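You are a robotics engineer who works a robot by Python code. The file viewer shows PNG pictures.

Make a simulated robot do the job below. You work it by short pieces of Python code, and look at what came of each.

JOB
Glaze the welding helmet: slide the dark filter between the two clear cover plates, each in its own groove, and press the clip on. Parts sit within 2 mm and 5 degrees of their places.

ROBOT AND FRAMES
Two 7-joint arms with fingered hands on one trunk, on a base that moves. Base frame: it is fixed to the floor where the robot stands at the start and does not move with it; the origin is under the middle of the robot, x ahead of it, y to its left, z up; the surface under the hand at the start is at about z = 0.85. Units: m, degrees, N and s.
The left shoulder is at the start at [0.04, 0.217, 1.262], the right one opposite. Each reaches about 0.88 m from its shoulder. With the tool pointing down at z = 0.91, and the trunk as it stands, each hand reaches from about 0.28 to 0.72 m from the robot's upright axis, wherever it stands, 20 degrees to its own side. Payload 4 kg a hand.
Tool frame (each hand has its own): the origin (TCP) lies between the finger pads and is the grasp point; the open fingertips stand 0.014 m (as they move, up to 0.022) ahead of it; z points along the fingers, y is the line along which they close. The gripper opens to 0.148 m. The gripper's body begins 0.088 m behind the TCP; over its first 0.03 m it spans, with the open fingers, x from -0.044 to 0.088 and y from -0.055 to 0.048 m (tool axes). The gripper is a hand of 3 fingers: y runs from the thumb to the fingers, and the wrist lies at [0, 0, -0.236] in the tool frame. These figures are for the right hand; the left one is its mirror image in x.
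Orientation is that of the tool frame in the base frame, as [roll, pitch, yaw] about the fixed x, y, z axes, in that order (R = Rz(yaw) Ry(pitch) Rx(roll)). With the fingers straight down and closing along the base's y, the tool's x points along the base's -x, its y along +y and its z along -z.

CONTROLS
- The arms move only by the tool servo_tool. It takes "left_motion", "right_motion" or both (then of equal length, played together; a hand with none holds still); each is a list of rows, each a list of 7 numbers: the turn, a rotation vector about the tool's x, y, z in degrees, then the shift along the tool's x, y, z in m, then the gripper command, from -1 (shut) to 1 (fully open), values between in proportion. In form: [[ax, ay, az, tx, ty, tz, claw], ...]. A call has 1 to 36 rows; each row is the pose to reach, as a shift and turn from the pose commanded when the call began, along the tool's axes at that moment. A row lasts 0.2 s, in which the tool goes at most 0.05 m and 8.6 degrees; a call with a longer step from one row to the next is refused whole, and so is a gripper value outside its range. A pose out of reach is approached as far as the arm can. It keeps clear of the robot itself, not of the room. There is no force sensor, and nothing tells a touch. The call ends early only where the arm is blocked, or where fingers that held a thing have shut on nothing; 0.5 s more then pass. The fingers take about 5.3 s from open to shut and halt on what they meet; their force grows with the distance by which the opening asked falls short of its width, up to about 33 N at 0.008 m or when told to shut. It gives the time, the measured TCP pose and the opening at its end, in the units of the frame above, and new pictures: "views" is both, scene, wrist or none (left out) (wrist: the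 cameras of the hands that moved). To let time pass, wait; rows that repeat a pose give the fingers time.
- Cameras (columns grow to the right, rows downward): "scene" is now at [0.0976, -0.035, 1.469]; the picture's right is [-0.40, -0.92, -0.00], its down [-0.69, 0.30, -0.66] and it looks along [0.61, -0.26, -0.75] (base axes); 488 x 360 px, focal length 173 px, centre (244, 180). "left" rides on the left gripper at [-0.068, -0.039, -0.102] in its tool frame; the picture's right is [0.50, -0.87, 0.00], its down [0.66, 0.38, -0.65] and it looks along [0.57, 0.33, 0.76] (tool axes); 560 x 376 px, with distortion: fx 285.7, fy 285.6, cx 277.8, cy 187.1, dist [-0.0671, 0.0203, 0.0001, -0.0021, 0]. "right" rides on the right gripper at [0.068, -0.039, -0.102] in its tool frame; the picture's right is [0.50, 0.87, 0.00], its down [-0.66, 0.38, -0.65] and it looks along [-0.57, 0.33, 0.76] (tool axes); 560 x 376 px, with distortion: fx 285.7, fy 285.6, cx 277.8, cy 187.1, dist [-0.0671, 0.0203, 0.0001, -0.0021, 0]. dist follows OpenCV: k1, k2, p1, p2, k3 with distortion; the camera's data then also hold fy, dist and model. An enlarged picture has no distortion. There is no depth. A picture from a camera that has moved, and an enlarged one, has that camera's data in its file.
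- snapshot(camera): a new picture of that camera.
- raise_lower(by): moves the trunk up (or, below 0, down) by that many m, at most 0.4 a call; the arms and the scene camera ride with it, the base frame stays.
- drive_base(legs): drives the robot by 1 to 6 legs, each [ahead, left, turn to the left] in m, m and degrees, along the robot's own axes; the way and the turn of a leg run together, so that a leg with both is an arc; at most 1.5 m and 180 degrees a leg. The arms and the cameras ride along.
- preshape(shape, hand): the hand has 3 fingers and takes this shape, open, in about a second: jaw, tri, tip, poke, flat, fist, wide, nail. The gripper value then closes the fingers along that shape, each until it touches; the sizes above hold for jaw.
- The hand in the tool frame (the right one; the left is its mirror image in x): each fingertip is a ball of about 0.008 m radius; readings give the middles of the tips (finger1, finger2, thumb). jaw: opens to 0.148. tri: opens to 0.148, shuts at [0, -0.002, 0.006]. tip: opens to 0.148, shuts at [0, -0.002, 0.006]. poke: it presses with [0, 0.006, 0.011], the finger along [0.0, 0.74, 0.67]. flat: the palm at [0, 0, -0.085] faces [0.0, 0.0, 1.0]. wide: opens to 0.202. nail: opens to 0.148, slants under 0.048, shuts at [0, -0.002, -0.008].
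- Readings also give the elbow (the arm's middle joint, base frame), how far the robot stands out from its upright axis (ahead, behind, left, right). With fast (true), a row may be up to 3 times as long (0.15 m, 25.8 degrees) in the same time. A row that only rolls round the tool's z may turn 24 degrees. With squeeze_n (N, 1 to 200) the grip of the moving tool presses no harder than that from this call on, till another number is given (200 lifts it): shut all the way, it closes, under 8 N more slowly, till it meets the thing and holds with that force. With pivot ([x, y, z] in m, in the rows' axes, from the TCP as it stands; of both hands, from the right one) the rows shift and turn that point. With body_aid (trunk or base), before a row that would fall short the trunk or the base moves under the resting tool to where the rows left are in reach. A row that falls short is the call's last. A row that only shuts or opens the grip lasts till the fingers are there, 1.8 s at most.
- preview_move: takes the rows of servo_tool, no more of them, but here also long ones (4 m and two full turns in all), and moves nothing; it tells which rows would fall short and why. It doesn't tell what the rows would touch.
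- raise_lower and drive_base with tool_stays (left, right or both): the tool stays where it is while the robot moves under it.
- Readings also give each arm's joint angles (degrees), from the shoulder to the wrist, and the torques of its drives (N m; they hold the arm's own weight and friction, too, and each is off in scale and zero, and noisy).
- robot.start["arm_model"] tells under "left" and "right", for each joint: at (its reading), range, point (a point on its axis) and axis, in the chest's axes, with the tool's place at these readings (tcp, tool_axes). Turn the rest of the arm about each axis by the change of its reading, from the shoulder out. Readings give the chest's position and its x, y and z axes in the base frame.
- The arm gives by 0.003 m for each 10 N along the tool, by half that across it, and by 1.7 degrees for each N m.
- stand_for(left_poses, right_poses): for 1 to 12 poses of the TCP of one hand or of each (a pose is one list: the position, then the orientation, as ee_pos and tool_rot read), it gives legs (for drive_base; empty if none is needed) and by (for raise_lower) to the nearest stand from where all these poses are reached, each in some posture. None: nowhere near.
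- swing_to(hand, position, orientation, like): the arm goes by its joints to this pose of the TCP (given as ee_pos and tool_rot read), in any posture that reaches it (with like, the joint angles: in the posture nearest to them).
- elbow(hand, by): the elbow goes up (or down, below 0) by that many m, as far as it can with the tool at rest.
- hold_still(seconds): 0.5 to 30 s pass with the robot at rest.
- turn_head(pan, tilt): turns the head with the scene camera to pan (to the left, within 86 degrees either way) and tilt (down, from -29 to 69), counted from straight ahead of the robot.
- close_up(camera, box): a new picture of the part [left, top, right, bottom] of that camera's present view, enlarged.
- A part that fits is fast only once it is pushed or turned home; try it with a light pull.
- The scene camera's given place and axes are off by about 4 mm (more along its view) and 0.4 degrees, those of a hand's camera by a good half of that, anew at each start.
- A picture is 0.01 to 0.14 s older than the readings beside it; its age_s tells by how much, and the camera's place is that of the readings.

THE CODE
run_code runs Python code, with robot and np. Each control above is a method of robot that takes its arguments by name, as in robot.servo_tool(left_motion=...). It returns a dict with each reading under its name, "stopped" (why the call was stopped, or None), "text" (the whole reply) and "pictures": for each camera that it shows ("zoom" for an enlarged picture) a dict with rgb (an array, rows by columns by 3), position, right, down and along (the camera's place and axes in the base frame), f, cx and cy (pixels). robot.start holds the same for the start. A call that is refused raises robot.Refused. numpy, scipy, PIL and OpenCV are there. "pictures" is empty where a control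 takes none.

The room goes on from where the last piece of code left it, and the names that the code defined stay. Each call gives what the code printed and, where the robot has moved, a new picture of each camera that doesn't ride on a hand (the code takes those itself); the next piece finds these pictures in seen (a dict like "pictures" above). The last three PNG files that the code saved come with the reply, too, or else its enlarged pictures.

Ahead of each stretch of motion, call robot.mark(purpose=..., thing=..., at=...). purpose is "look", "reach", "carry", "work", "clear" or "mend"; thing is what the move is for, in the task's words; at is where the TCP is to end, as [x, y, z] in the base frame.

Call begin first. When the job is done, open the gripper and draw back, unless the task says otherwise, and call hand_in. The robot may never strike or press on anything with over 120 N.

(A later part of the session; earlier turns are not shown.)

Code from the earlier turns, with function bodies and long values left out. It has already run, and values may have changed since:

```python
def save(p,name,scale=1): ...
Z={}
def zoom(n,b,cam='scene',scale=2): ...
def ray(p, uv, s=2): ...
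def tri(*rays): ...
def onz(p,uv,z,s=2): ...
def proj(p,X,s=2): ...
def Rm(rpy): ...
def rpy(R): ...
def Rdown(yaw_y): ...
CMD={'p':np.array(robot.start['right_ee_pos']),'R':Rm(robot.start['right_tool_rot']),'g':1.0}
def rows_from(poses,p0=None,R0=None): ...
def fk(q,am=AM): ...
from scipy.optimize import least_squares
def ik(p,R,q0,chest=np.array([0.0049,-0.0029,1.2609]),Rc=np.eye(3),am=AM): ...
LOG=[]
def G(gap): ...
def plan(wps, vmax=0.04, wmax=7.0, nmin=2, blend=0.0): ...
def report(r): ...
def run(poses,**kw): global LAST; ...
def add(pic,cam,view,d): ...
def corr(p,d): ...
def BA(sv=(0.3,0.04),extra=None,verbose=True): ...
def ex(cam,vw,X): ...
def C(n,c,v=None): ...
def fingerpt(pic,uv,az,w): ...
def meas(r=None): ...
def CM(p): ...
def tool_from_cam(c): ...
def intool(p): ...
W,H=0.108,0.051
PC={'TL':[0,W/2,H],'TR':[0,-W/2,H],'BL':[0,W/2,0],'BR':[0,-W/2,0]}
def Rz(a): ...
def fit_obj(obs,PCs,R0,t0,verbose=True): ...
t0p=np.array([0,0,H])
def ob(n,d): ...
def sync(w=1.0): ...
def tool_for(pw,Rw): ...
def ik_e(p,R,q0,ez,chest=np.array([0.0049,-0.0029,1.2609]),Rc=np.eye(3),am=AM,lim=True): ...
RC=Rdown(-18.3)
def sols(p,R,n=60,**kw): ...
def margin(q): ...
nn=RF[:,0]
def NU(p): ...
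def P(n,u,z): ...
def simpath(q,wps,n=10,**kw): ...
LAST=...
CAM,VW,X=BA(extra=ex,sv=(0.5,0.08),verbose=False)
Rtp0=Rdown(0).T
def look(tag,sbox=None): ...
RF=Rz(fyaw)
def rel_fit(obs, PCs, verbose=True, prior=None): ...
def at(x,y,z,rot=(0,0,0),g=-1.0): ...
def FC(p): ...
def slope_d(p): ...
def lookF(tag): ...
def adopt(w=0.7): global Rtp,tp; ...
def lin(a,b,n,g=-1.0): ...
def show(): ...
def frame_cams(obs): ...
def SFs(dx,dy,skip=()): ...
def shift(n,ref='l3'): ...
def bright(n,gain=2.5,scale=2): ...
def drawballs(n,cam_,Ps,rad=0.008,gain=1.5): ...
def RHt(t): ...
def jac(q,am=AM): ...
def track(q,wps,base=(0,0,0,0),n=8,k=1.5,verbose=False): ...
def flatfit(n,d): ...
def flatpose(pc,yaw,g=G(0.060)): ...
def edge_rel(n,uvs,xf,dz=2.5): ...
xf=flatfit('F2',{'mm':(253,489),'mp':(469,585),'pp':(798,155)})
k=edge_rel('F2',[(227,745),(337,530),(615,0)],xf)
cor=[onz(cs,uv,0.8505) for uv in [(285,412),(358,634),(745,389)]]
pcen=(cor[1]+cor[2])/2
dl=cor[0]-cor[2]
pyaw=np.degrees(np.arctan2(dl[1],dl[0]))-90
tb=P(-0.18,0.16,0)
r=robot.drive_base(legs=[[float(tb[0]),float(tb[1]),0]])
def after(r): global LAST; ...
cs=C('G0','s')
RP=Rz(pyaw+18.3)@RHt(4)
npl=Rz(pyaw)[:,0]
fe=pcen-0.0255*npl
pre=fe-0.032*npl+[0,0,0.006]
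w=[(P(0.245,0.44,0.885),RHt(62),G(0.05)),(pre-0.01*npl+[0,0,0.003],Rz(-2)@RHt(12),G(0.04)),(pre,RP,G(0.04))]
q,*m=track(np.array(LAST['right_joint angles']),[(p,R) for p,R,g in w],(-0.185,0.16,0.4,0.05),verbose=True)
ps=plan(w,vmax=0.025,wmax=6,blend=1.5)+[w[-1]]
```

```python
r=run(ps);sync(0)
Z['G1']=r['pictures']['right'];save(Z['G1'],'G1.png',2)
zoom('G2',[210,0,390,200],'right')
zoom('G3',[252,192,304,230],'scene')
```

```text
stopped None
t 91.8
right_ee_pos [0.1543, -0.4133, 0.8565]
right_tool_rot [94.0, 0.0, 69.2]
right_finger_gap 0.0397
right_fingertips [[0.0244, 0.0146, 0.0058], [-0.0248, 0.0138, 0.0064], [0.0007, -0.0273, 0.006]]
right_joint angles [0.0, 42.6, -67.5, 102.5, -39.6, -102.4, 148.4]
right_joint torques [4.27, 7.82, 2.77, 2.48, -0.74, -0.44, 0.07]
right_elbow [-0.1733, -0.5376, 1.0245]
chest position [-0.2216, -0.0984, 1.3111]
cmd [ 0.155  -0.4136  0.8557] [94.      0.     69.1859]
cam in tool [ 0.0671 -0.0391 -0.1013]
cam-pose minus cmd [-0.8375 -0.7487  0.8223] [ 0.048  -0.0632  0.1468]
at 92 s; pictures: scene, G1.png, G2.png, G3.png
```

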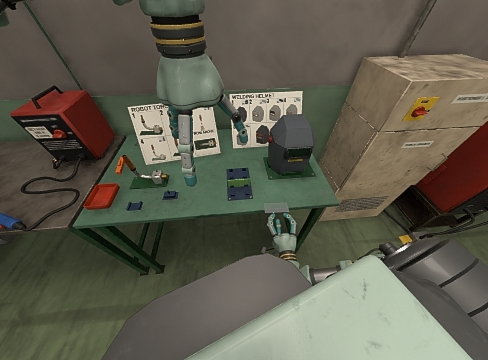

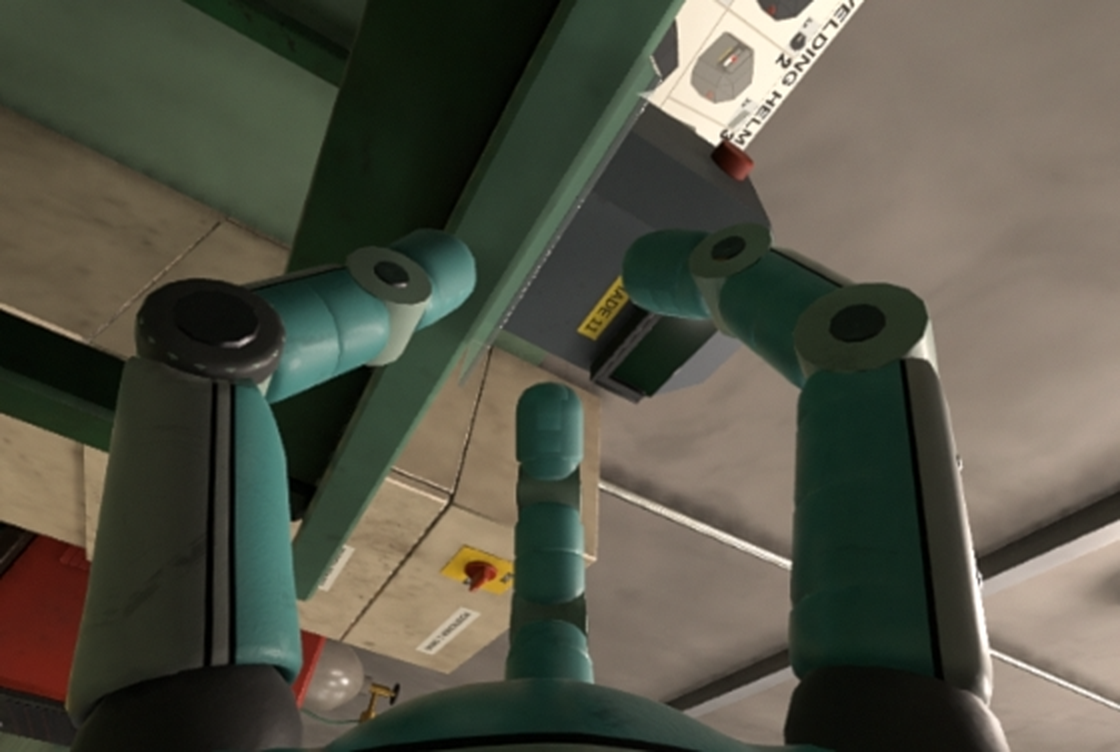

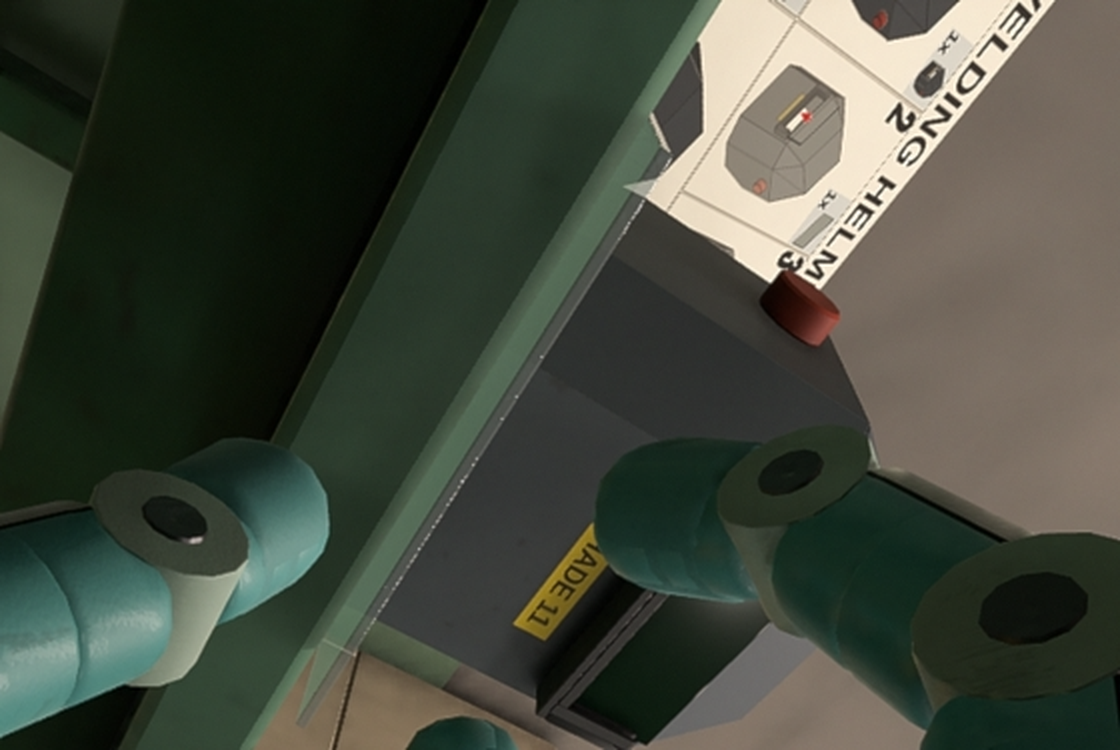

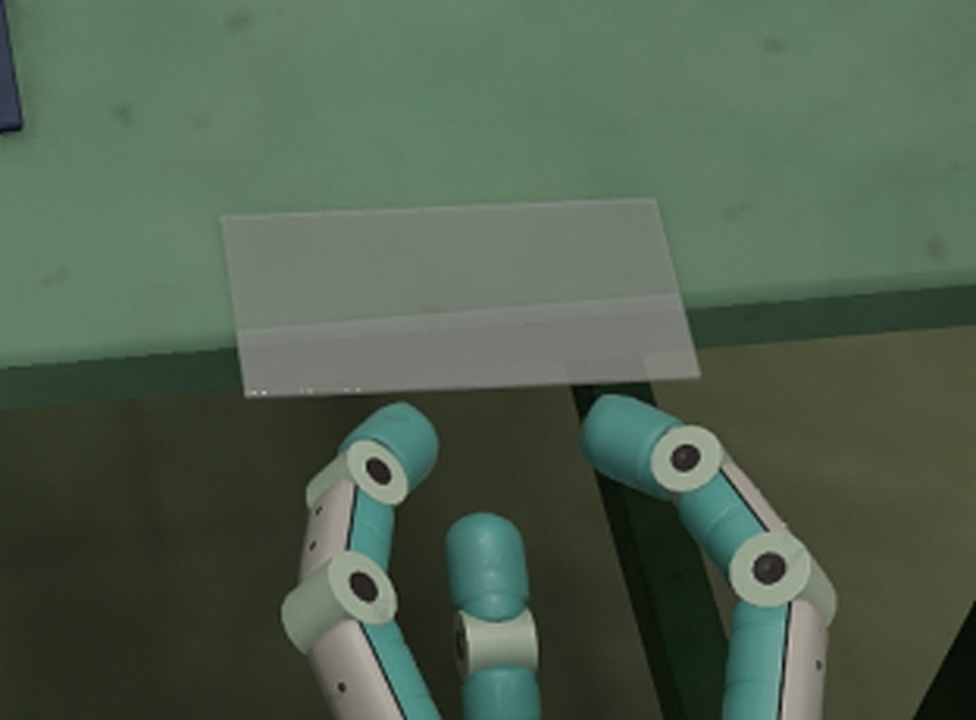

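```python
pa,Ra=tool_from_cam(C('G2','r'));dl=Ra.T@Rz(pyaw)[:,1];cc=intool(Z['G2'])
s=least_squares(lambda x:(proj(cc,np.array([x/1000+dl*W/2,x/1000-dl*W/2]))-[(668,153),(301,724)]).ravel(),[0,0,30]);print(s.x,s.fun,Ra.T@(fe-pa)*1000)
print(proj(C('G2','r'),np.array([fe+Ra@dl*W/2,fe-Ra@dl*W/2])))
cs=C('G3','s');print(proj(cs,np.array([fe+Ra@dl*W/2,fe-Ra@dl*W/2])))
rho=0.028;drawballs('G3',cs,np.array([[.866*rho,rho/2,.006],[-.866*rho,rho/2,.006],[0,-rho,.006]])@Ra.T+pa,gain=1.2)
fe_t=s.x/1000
```

```text
[ 0.7289 -2.4097 35.8457] [-1.5104 -0.9569  2.236   1.4166] [ 0.9061 -4.5624 32.9127]
[[656.4605 146.7376]
 [290.5103 731.34  ]]
[[243.9567 397.1536]
 [700.3229 377.674 ]]
at 92 s; pictures: G3.png
```

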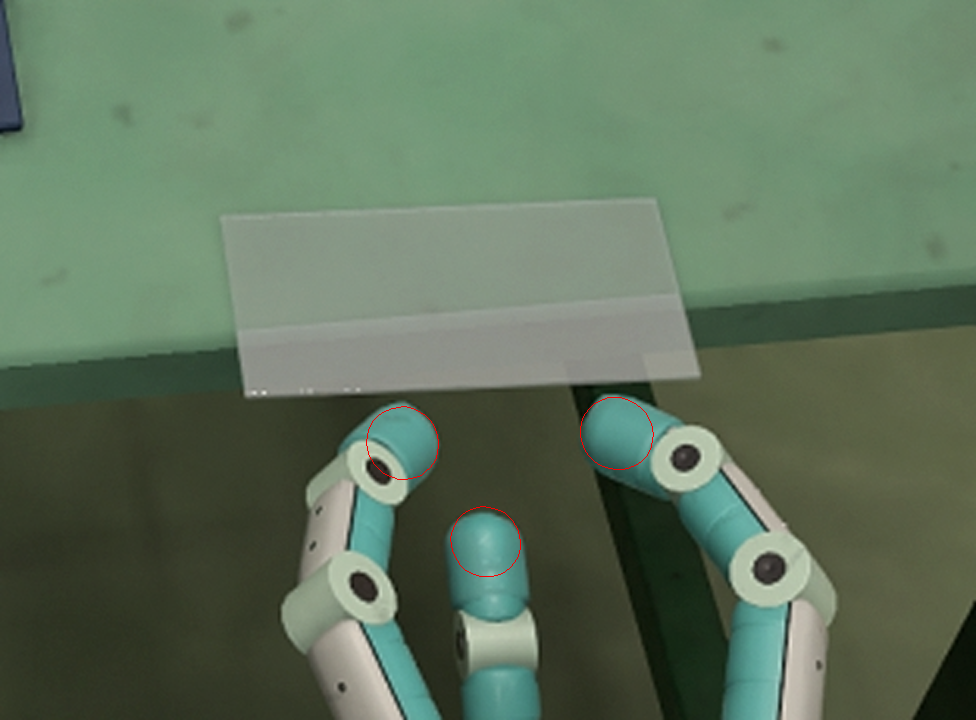

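```python
p0=CMD['p'].copy();p1=p0+RP@np.array([0.0008,0.002,0.0325])
r=run([(p0+(p1-p0)*s_+[0,0,0.001*np.sin(np.pi*s_)],RP,G(0.04-0.004*s_)) for s_ in (0.15,0.4,0.65,0.85,0.96,1)]);sync(0)
zoom('H1',[260,30,400,130],'right')
zoom('H2',[170,110,370,244],'right')
zoom('H3',[258,196,298,226],'scene')
```

```text
stopped None
t 93.5
right_ee_pos [0.1863, -0.4232, 0.8559]
right_tool_rot [94.1, 0.0, 69.2]
right_finger_gap 0.0359
right_fingertips [[0.0215, 0.0127, 0.0057], [-0.0229, 0.0128, 0.0063], [0.0004, -0.0259, 0.0066]]
right_joint angles [3.4, 42.8, -66.6, 100.0, -38.6, -98.2, 147.2]
right_joint torques [4.9, 8.19, 3.69, 2.66, -0.67, -0.5, -0.06]
right_elbow [-0.1564, -0.5395, 1.0279]
chest position [-0.2214, -0.0985, 1.3111]
cmd [ 0.1857 -0.4244  0.8554] [94.      0.     69.1859]
cam in tool [ 0.0657 -0.0399 -0.1021]
cam-pose minus cmd [-0.8757 -0.9177 -0.3518] [0.1064 0.0493 0.1006]
at 94 s; pictures: scene, H1.png, H2.png, H3.png
```

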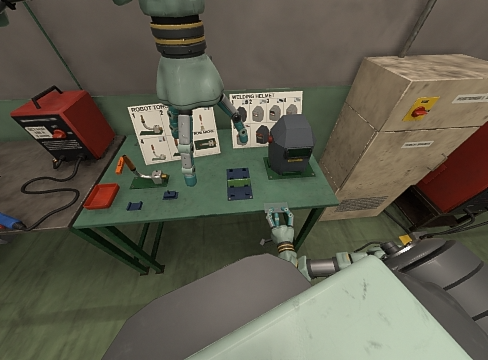

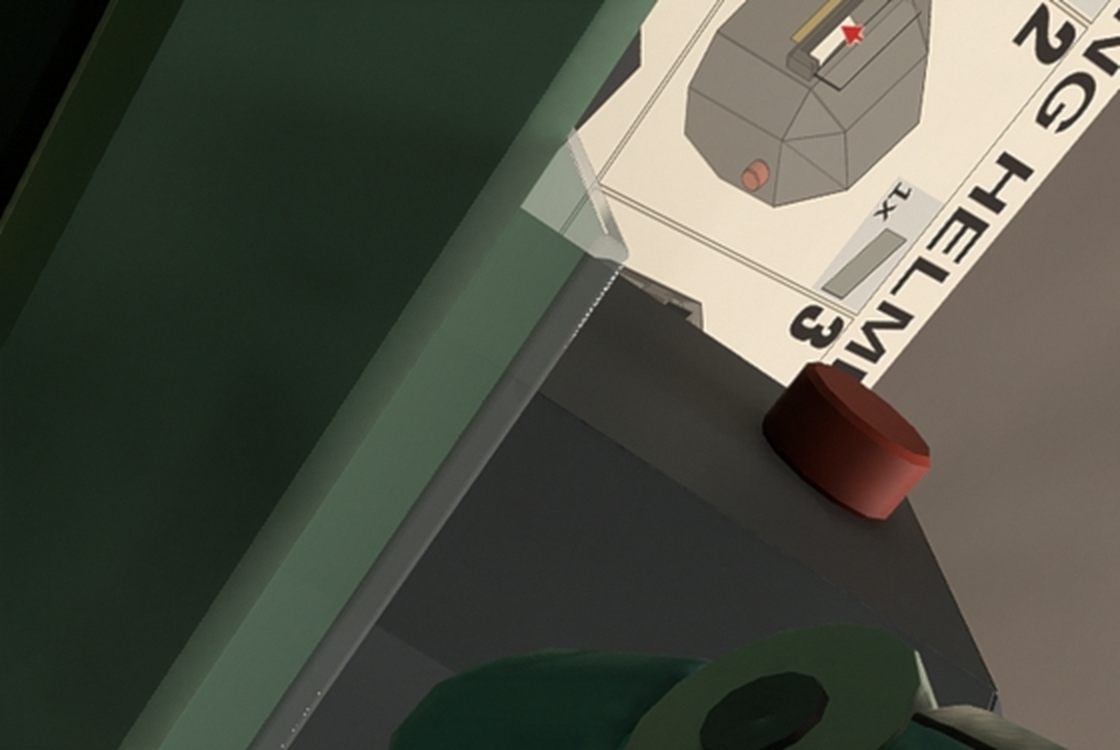

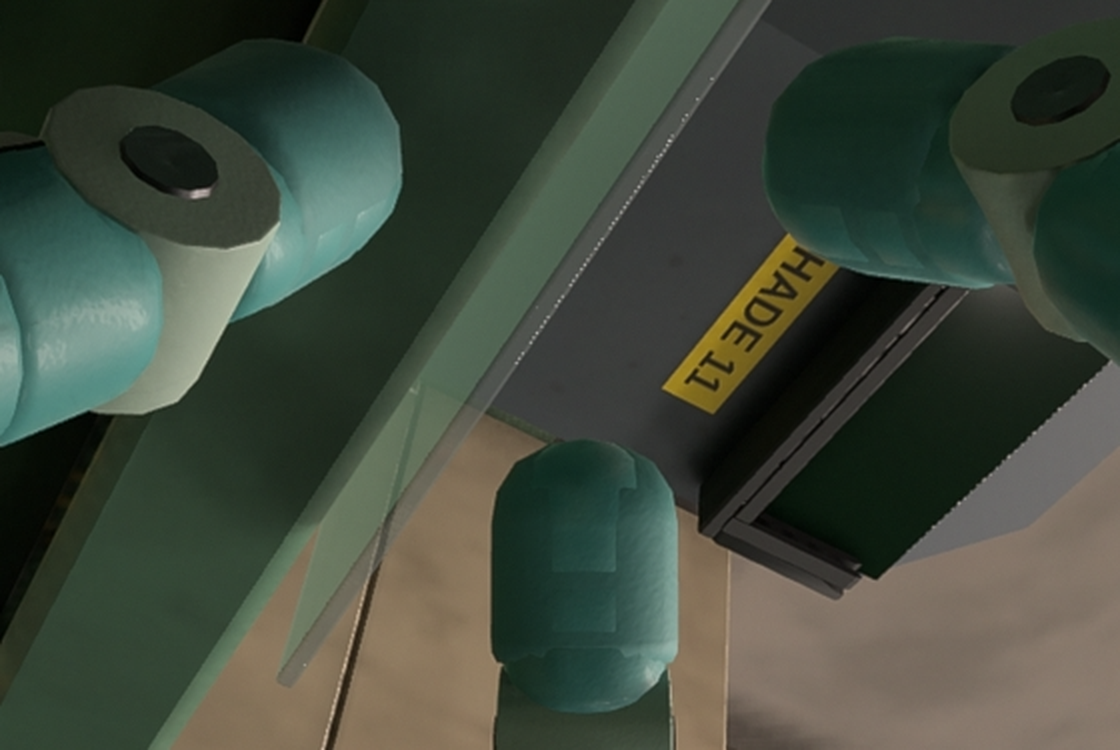

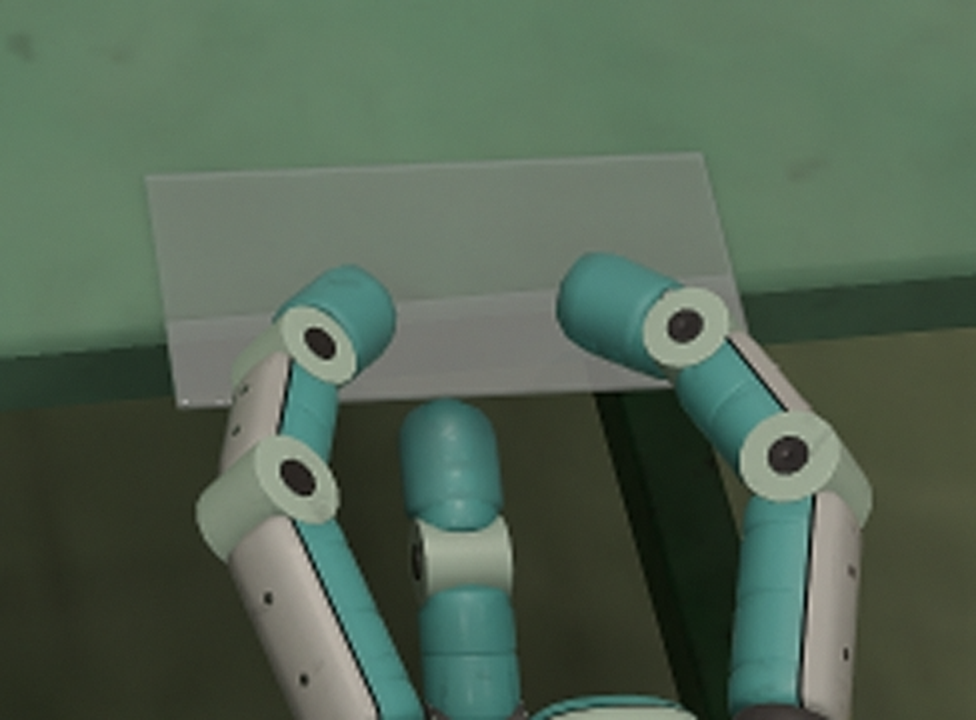

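```python
pa,Ra=tool_from_cam(C('H2','r'));dl=Ra.T@Rz(pyaw)[:,1]
s=least_squares(lambda x:np.r_[proj(intool(Z['H1']),x/1000+dl*W/2)[0]-(617,243),proj(intool(Z['H2']),x/1000-dl*W/2)[0]-(283,686)],[0,0,3]);print(s.x,s.fun,Ra.T@(fe-pa)*1000)
s2=least_squares(lambda x:np.r_[proj(intool(Z['g1']),x/1000+np.array([1,0,0])*W/2)[0]-(624,377),proj(intool(Z['g2']),x/1000-np.array([1,0,0])*W/2)[0]-(302,714)],[0,0,3]);print('earlier good grip',s2.x,s2.fun)
fe_t=s.x/1000
rho=0.026;drawballs('H3',C('H3','s'),np.array([[.866*rho,rho/2,.006],[-.866*rho,rho/2,.006],[0,-rho,.006]])@Ra.T+(fe-Ra@fe_t),gain=1.2)
```

```text
[-0.0751 -4.0098  1.9678] [-0.9658 -0.662   2.0046  1.374 ] [ 0.3614 -5.368   0.3158]
earlier good grip [ 0.6224 -1.7893 -1.2874] [-0.551  -0.3928  1.0009  0.7136]
at 94 s; pictures: H3.png
```

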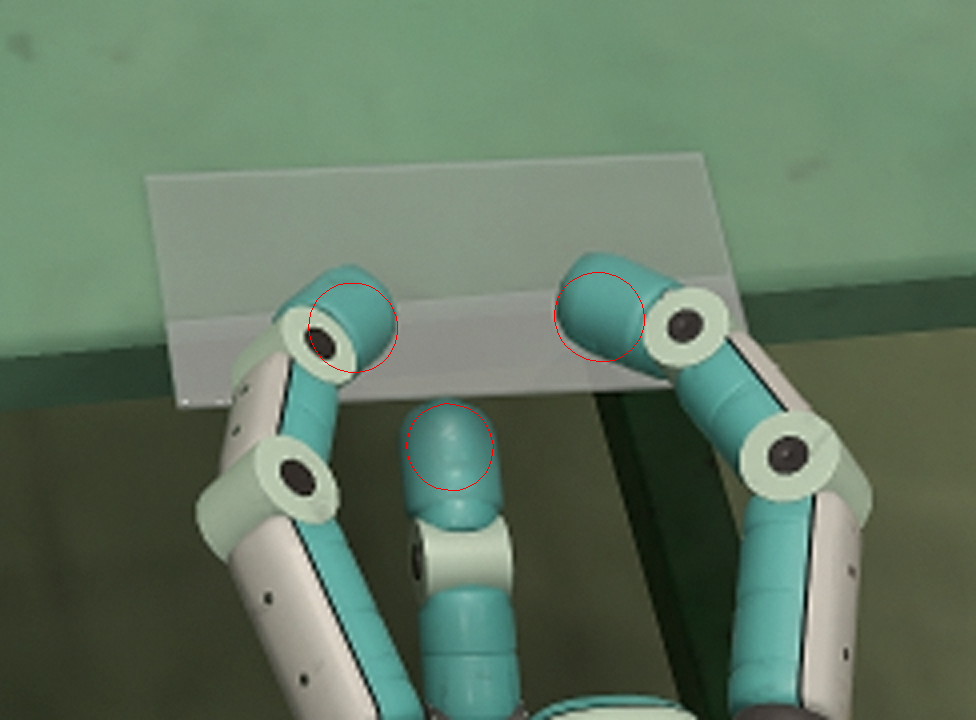

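```python
p0=CMD['p'].copy();p1=p0+RP@np.array([0,-0.0006,0.0024])
r=run([(p0+(p1-p0)*0.7,RP,G(0.032)),(p1,RP,G(0.027)),(p1,RP,-1.0),(p1,RP,-1.0)],squeeze_n=3);sync(0)
zoom('I1',[260,30,400,130],'right')
zoom('I2',[170,110,370,244],'right')
zoom('I3',[258,196,298,226],'scene')
```

```text
stopped None
t 96.5
right_ee_pos [0.1891, -0.4254, 0.8546]
right_tool_rot [94.1, 0.0, 69.2]
right_finger_gap 0.0005
right_fingertips [[0.0062, 0.005, 0.006], [-0.0075, 0.0049, 0.0062], [0.0, -0.009, 0.0075]]
right_joint angles [3.6, 42.9, -66.5, 99.6, -38.6, -97.7, 147.4]
right_joint torques [4.82, 7.75, 3.64, 2.47, -0.74, -0.53, 0.01]
right_elbow [-0.1523, -0.5401, 1.0262]
chest position [-0.2214, -0.0985, 1.3111]
cmd [ 0.1879 -0.4252  0.8547] [94.      0.     69.1859]
cam in tool [ 0.0677 -0.039  -0.1015]
cam-pose minus cmd [ 0.9874 -0.613   0.3193] [-0.004  -0.038   0.1066]
at 97 s; pictures: scene, I1.png, I2.png, I3.png
```

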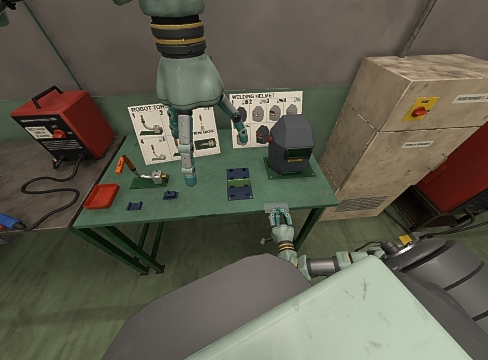

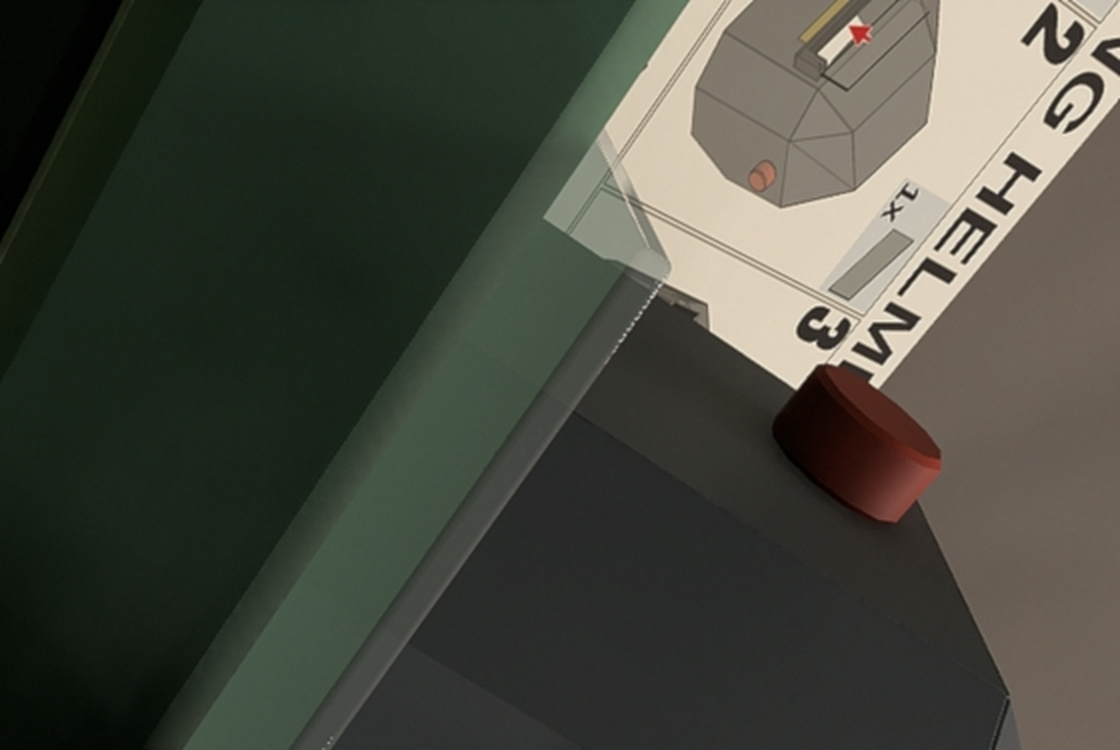

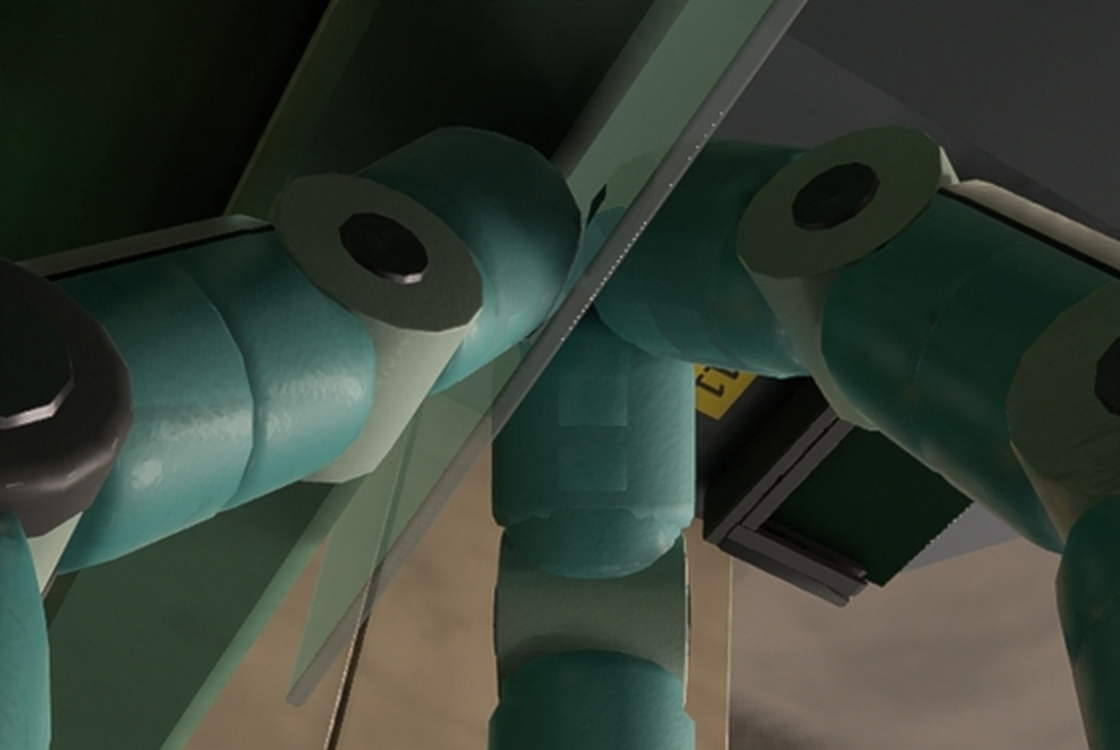

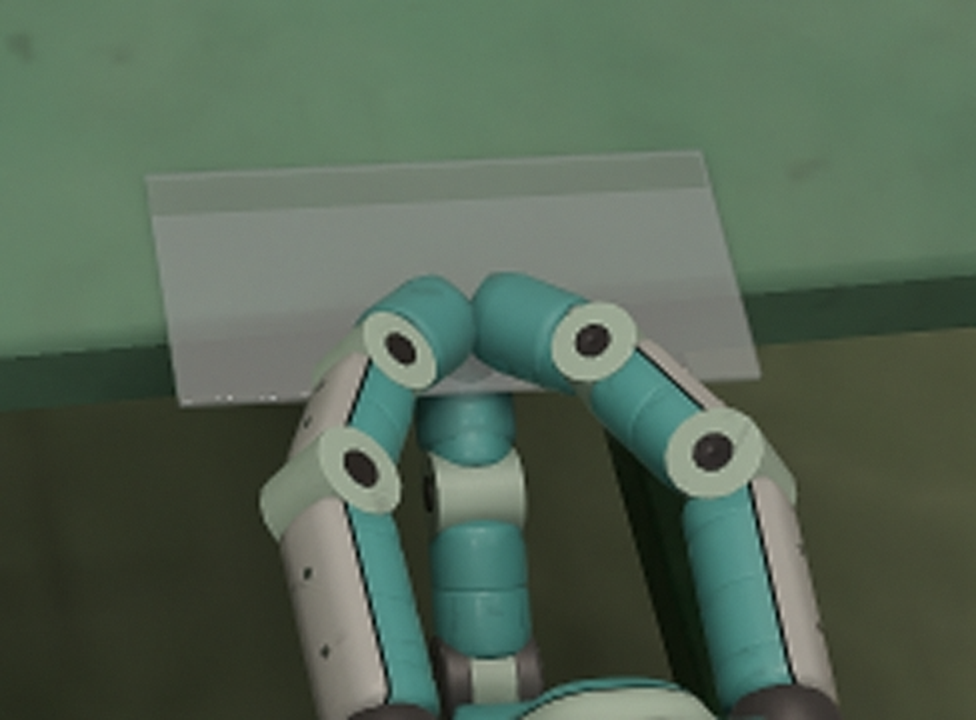

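```python
p0=CMD['p'].copy()
robot.mark(purpose='carry',thing='clear cover plate',at=[0.342,-0.607,1.05])
w=[(p0+[0,0,0.028],RP,-1.0),(p0+0.03*nn+[0,0,0.065],RHt(28),-1.0),(P(0.42,0.37,0.975),RHt(90),-1.0)]
ps=plan(w,vmax=0.008,wmax=4.5,blend=1.5)
print(len(ps),robot.preview_move(right_motion=rows_from(ps))['text'])
r=run(ps);sync(0)
look('J')
```

```text
25 every row is in reach
right fingertips at the last pose, as now bent (base frame): [[0.29, -0.478, 0.969], [0.285, -0.491, 0.969], [0.274, -0.48, 0.968]]
stopped None
t 102.0
right_ee_pos [0.2837, -0.4828, 0.9758]
right_tool_rot [179.9, -0.2, 71.7]
right_finger_gap 0.0005
right_fingertips [[0.0062, 0.005, 0.006], [-0.0075, 0.0049, 0.0062], [0.0, -0.009, 0.0075]]
right_joint angles [56.6, 54.0, -55.6, 89.9, 110.3, -117.5, 87.2]
right_joint torques [14.91, 6.2, 7.01, 0.15, 0.15, 0.02, -0.05]
right_elbow [0.0237, -0.5948, 1.1969]
chest position [-0.2201, -0.0976, 1.3119]
cmd [ 0.2826 -0.4832  0.975 ] [180.    0.   71.7]
cam in tool [ 0.0671 -0.0417 -0.1021]
cam-pose minus cmd [-1.7566  0.0456  1.4754] [ 0.189  -0.1938 -0.0649]
at 102 s; pictures: scene, J1.png, J2.png, J3.png
```

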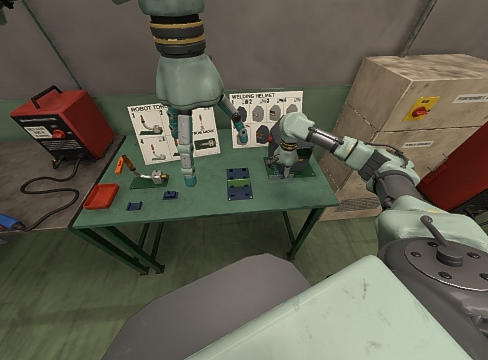

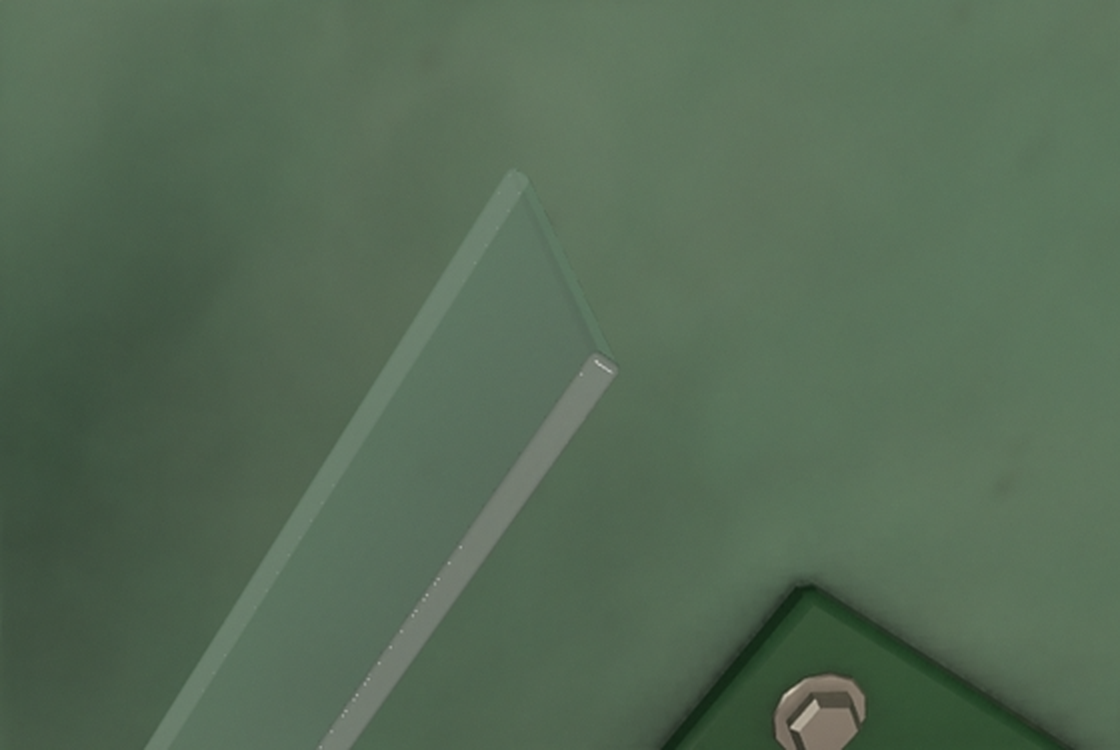

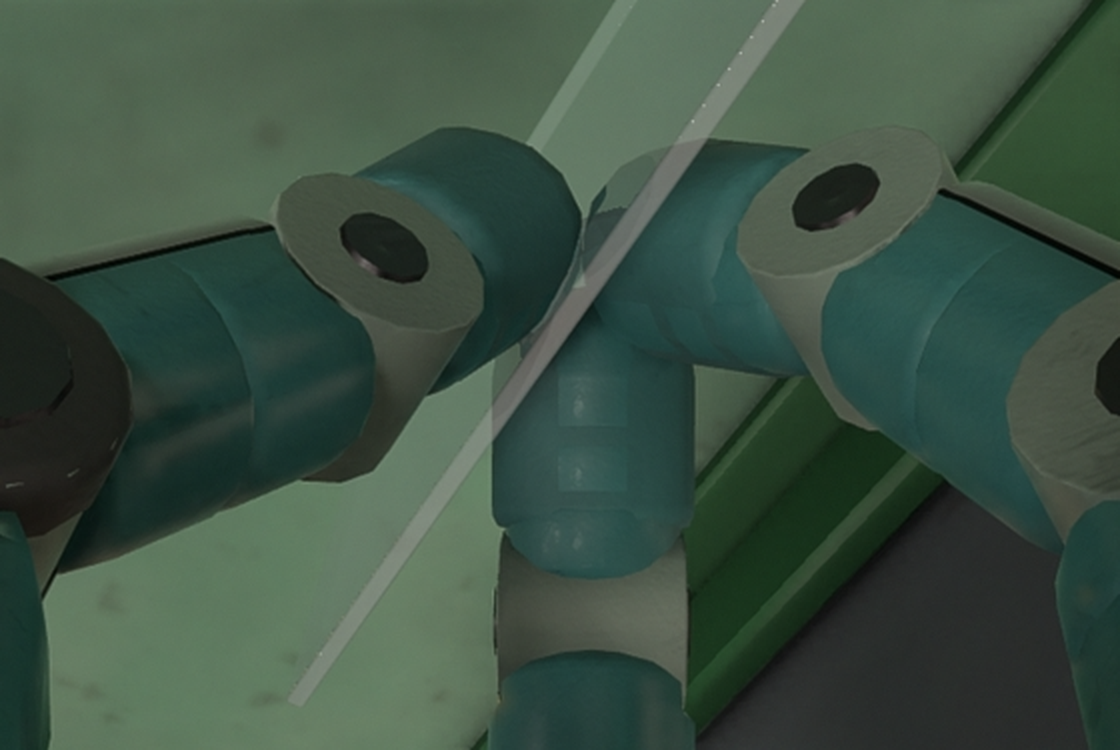

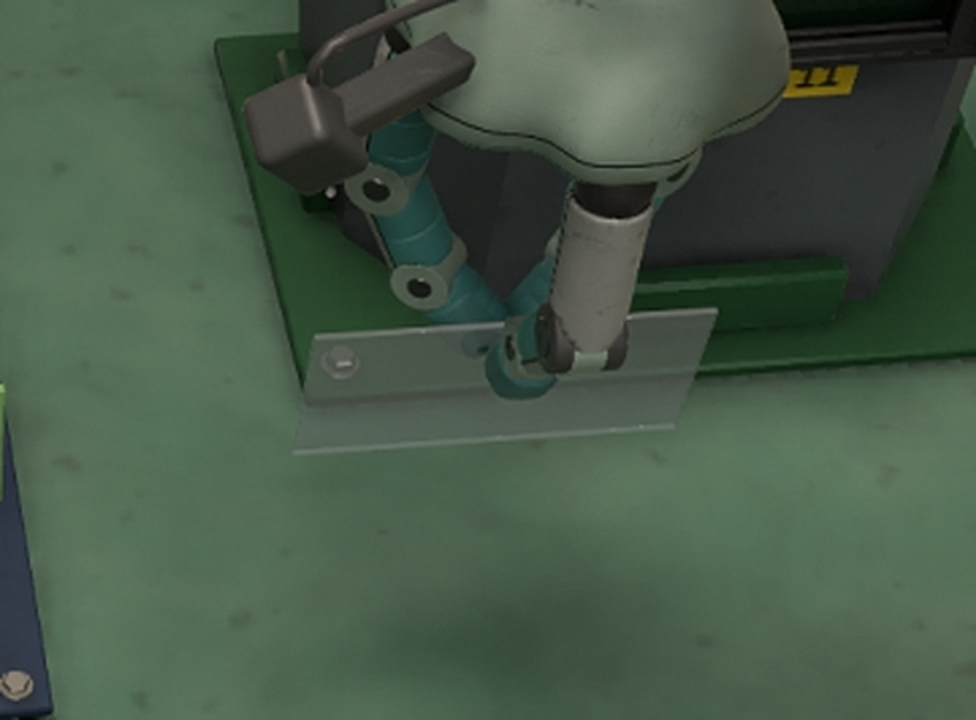

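```python
tp,Rtp=fit_obj(ob('J1',{'TL':(608,358),'BL':(521,173)})+ob('J2',{'TR':(294,704)}),PC,Rtp0,t0p)
print('top mid in tool',tp+Rtp@[0,0,H])
sync(0.3)
pe,Re,_=at(-14.3,0,5,(0,-0.3,0))
ps=plan([(pe+RF@[-0.055,0.035,0.012],Re,-1.0),(pe+RF@[-0.003,0,0.009],Re,-1.0)],vmax=0.014,blend=2)+[(pe+RF@[-h/4,0,h],Re,-1.0) for h in (0.005,0.002,0.0005,0)]
print(len(ps),robot.preview_move(right_motion=rows_from(ps+[at(-14.1,0,-23,(0,0,0))]))['text'])
r=run(ps);sync(0)
def lookF(tag,g=1.5):
    zoom(tag+'1',[270,5,390,105],'right');zoom(tag+'2',[170,120,370,254],'right');zoom(tag+'3',SB,'scene')
    for i in '123': bright(tag+i,g)
SB=[274,134,324,171]
lookF('K')
```

```text
x [ 0.44  0.87  0.69  0.01 -3.8  -0.04] sd [0.1  0.08 0.16 0.09 0.11 0.07] res [-0.  0. -0.  0.  0. -0.]
top mid in tool [ 0.0009 -0.0029 -0.0006]
cam-pose minus cmd [-1.7566  0.0456  1.4754] [ 0.189  -0.1938 -0.0649]
20 every row is in reach
right fingertips at the last pose, as now bent (base frame): [[0.349, -0.602, 1.042], [0.345, -0.615, 1.042], [0.334, -0.604, 1.042]]
stopped None
t 106.9
right_ee_pos [0.3427, -0.6068, 1.0751]
right_tool_rot [-176.6, 0.3, 72.0]
right_finger_gap 0.0005
right_fingertips [[0.0062, 0.005, 0.006], [-0.0075, 0.0049, 0.0062], [0.0, -0.009, 0.0075]]
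right_joint angles [76.9, 47.2, -55.2, 48.6, 116.1, -133.4, 63.5]
right_joint torques [16.92, 3.98, 4.93, 0.99, 0.19, -0.04, 0.03]
right_elbow [0.0789, -0.56, 1.2679]
chest position [-0.2199, -0.0979, 1.3119]
cmd [ 0.3416 -0.6074  1.0758] [-176.4997    0.0044   72.0408]
cam in tool [ 0.0666 -0.0404 -0.1031]
cam-pose minus cmd [-0.467  -0.6858  1.123 ] [-0.3358  0.0239  0.0578]
at 107 s; pictures: scene, K1.png, K2.png, K3.png
```

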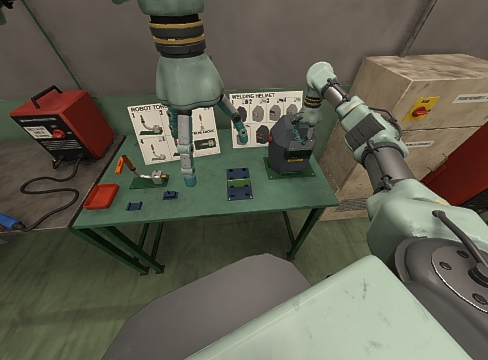

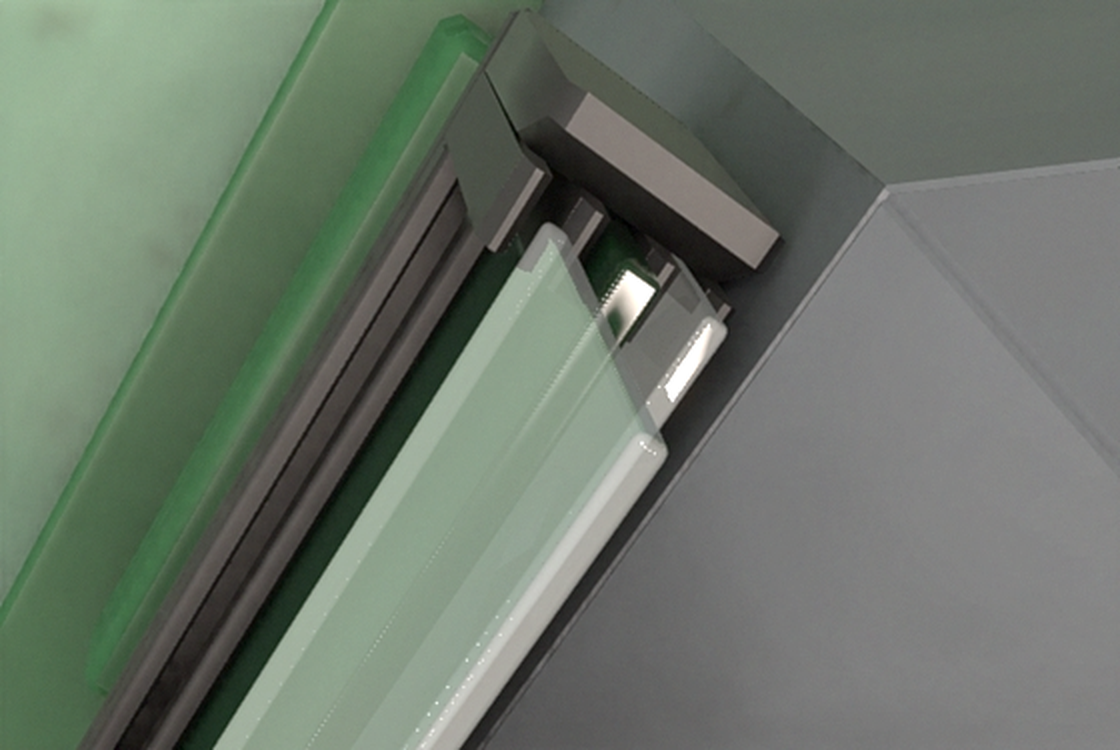

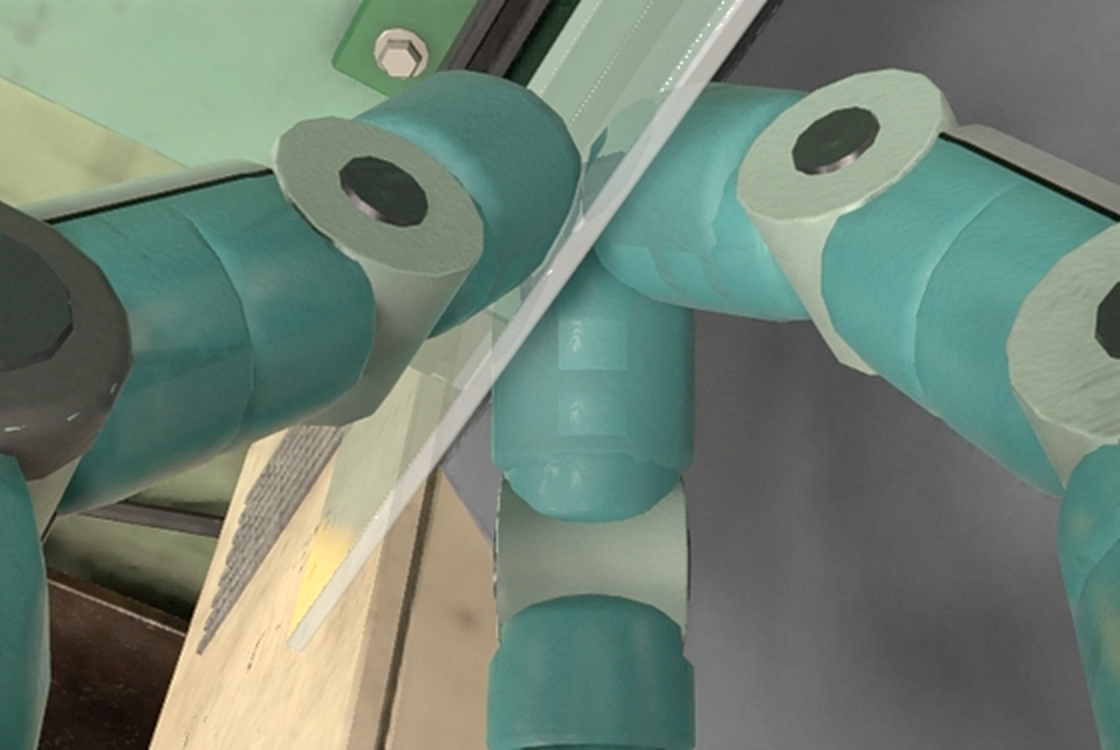

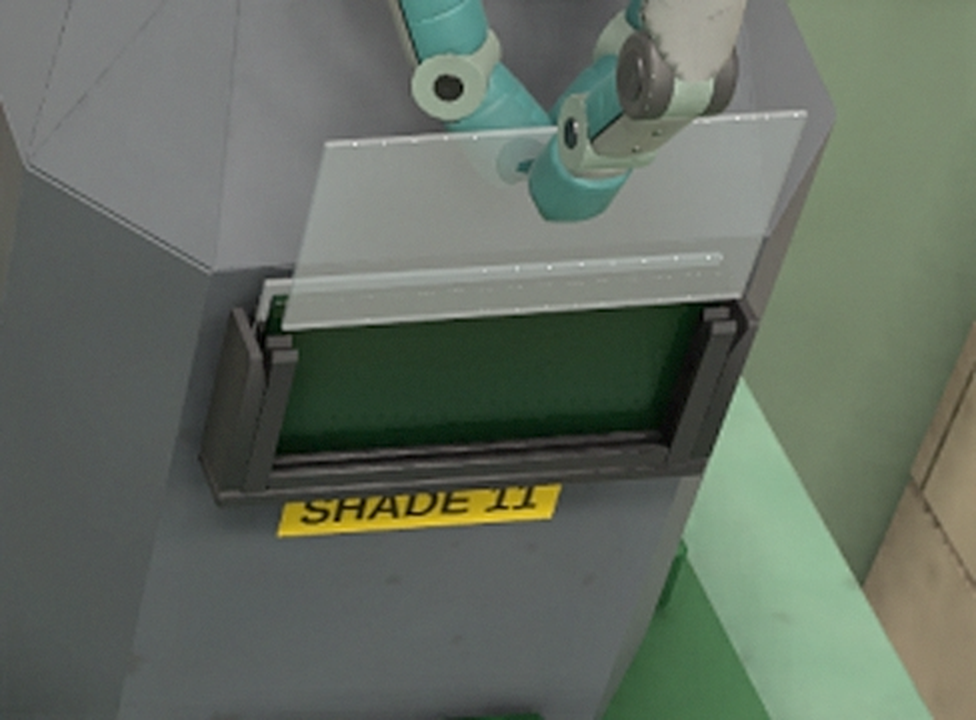

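```python
SF2=dict(L3=(285,355),L2=(279,340),R2=(717,313),R3=(724,327),Lh=(211,271),Rh=(765,238))
x,pa,Ra,tp2,Rtp2=rel_fit({'K1':('r',dict(Lfo=(590,92),Lfi=(566,130),Lbo=(778,234),Lbi=(754,269),L3o=(540,171),L3i=(493,250),L2o=(600,214),L1o=(671,268),L0o=(729,307),Lh=(887,190),BL=(557,226),TL=(655,440))),
'K2':('r',dict(TR=(295,649))),
'K3':('s',dict(TL=(325,144),TR=(807,112),BL=(282,329),BR=(740,299),**SF2))},PC)
show()
```

```text
from readings [-14.46  -1.09   6.12  -0.33  -0.38   0.06]
fit [-14.58  -0.99   5.78  -0.14  -0.27   0.27] sd [0.19 0.11 0.23 0.13 0.2  0.13]
res [-1.3  1.1 -0.1 -0.4 -0.6  0.2 -0.1 -1.1  0.4  0.5  0.3 -1.1  0.1  0.5  1.1 -0.2  0.1  0.5 -0.3 -0.1  0.1 -0.4  0.2  0.2  0.   0.2  0.4  0.1  0.4
  0.7 -0.4  0.6  0.2 -0.9 -0.7 -1.1 -0.7 -0.3 -1.7 -1.1 -0.9 -1.2  0.6  2.5  2.8  0.8 -0.  -0.2  0.4  0.1 -0.1 -0.7 -0.1  0.3 -0.2  0.2  0.3 -0.7]
TL [-15.0713  53.1327  56.6525]
TR [-14.5708 -54.8658  56.9094]
BL [-14.8309  53.0126   5.6532]
BR [-14.3304 -54.986    5.9101]
err [-0.2904 -0.9131  0.4422] top mid in tool [ 0.0009 -0.0029 -0.0009] [ 0.222  -3.7647  0.111 ]
at 107 s; pictures: none, as the robot has not moved
```

```python
adopt(0.6)
b=[-14.12,0,1.8,0,-0.3,0];c=[-14.12,0,-2.0,0,-0.3,0]
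robot.mark(purpose='work',thing='clear cover plate',at=list(map(float,at(-14.1,0,-20,c[3:])[0])))
r=run(lin(x[:6],b,3)+lin(b,c,4));sync(0)
lookF('L')
```

```text
stopped None
t 108.4
right_ee_pos [0.3434, -0.6065, 1.0688]
right_tool_rot [-176.6, 0.3, 72.0]
right_finger_gap 0.0005
right_fingertips [[0.0062, 0.005, 0.006], [-0.0075, 0.0049, 0.0062], [0.0, -0.009, 0.0075]]
right_joint angles [76.1, 47.1, -55.0, 48.7, 115.2, -132.3, 62.9]
right_joint torques [16.9, 4.21, 5.47, 0.95, 0.04, 0.15, 0.02]
right_elbow [0.0781, -0.5643, 1.2646]
chest position [-0.2199, -0.0979, 1.3119]
cmd [ 0.3417 -0.6075  1.0685] [-176.5355    0.2249   71.8998]
cam in tool [ 0.0682 -0.0402 -0.1019]
cam-pose minus cmd [0.8631 1.4019 0.7384] [-0.0239  0.0158  0.3442]
at 108 s; pictures: scene, L1.png, L2.png, L3.png
```

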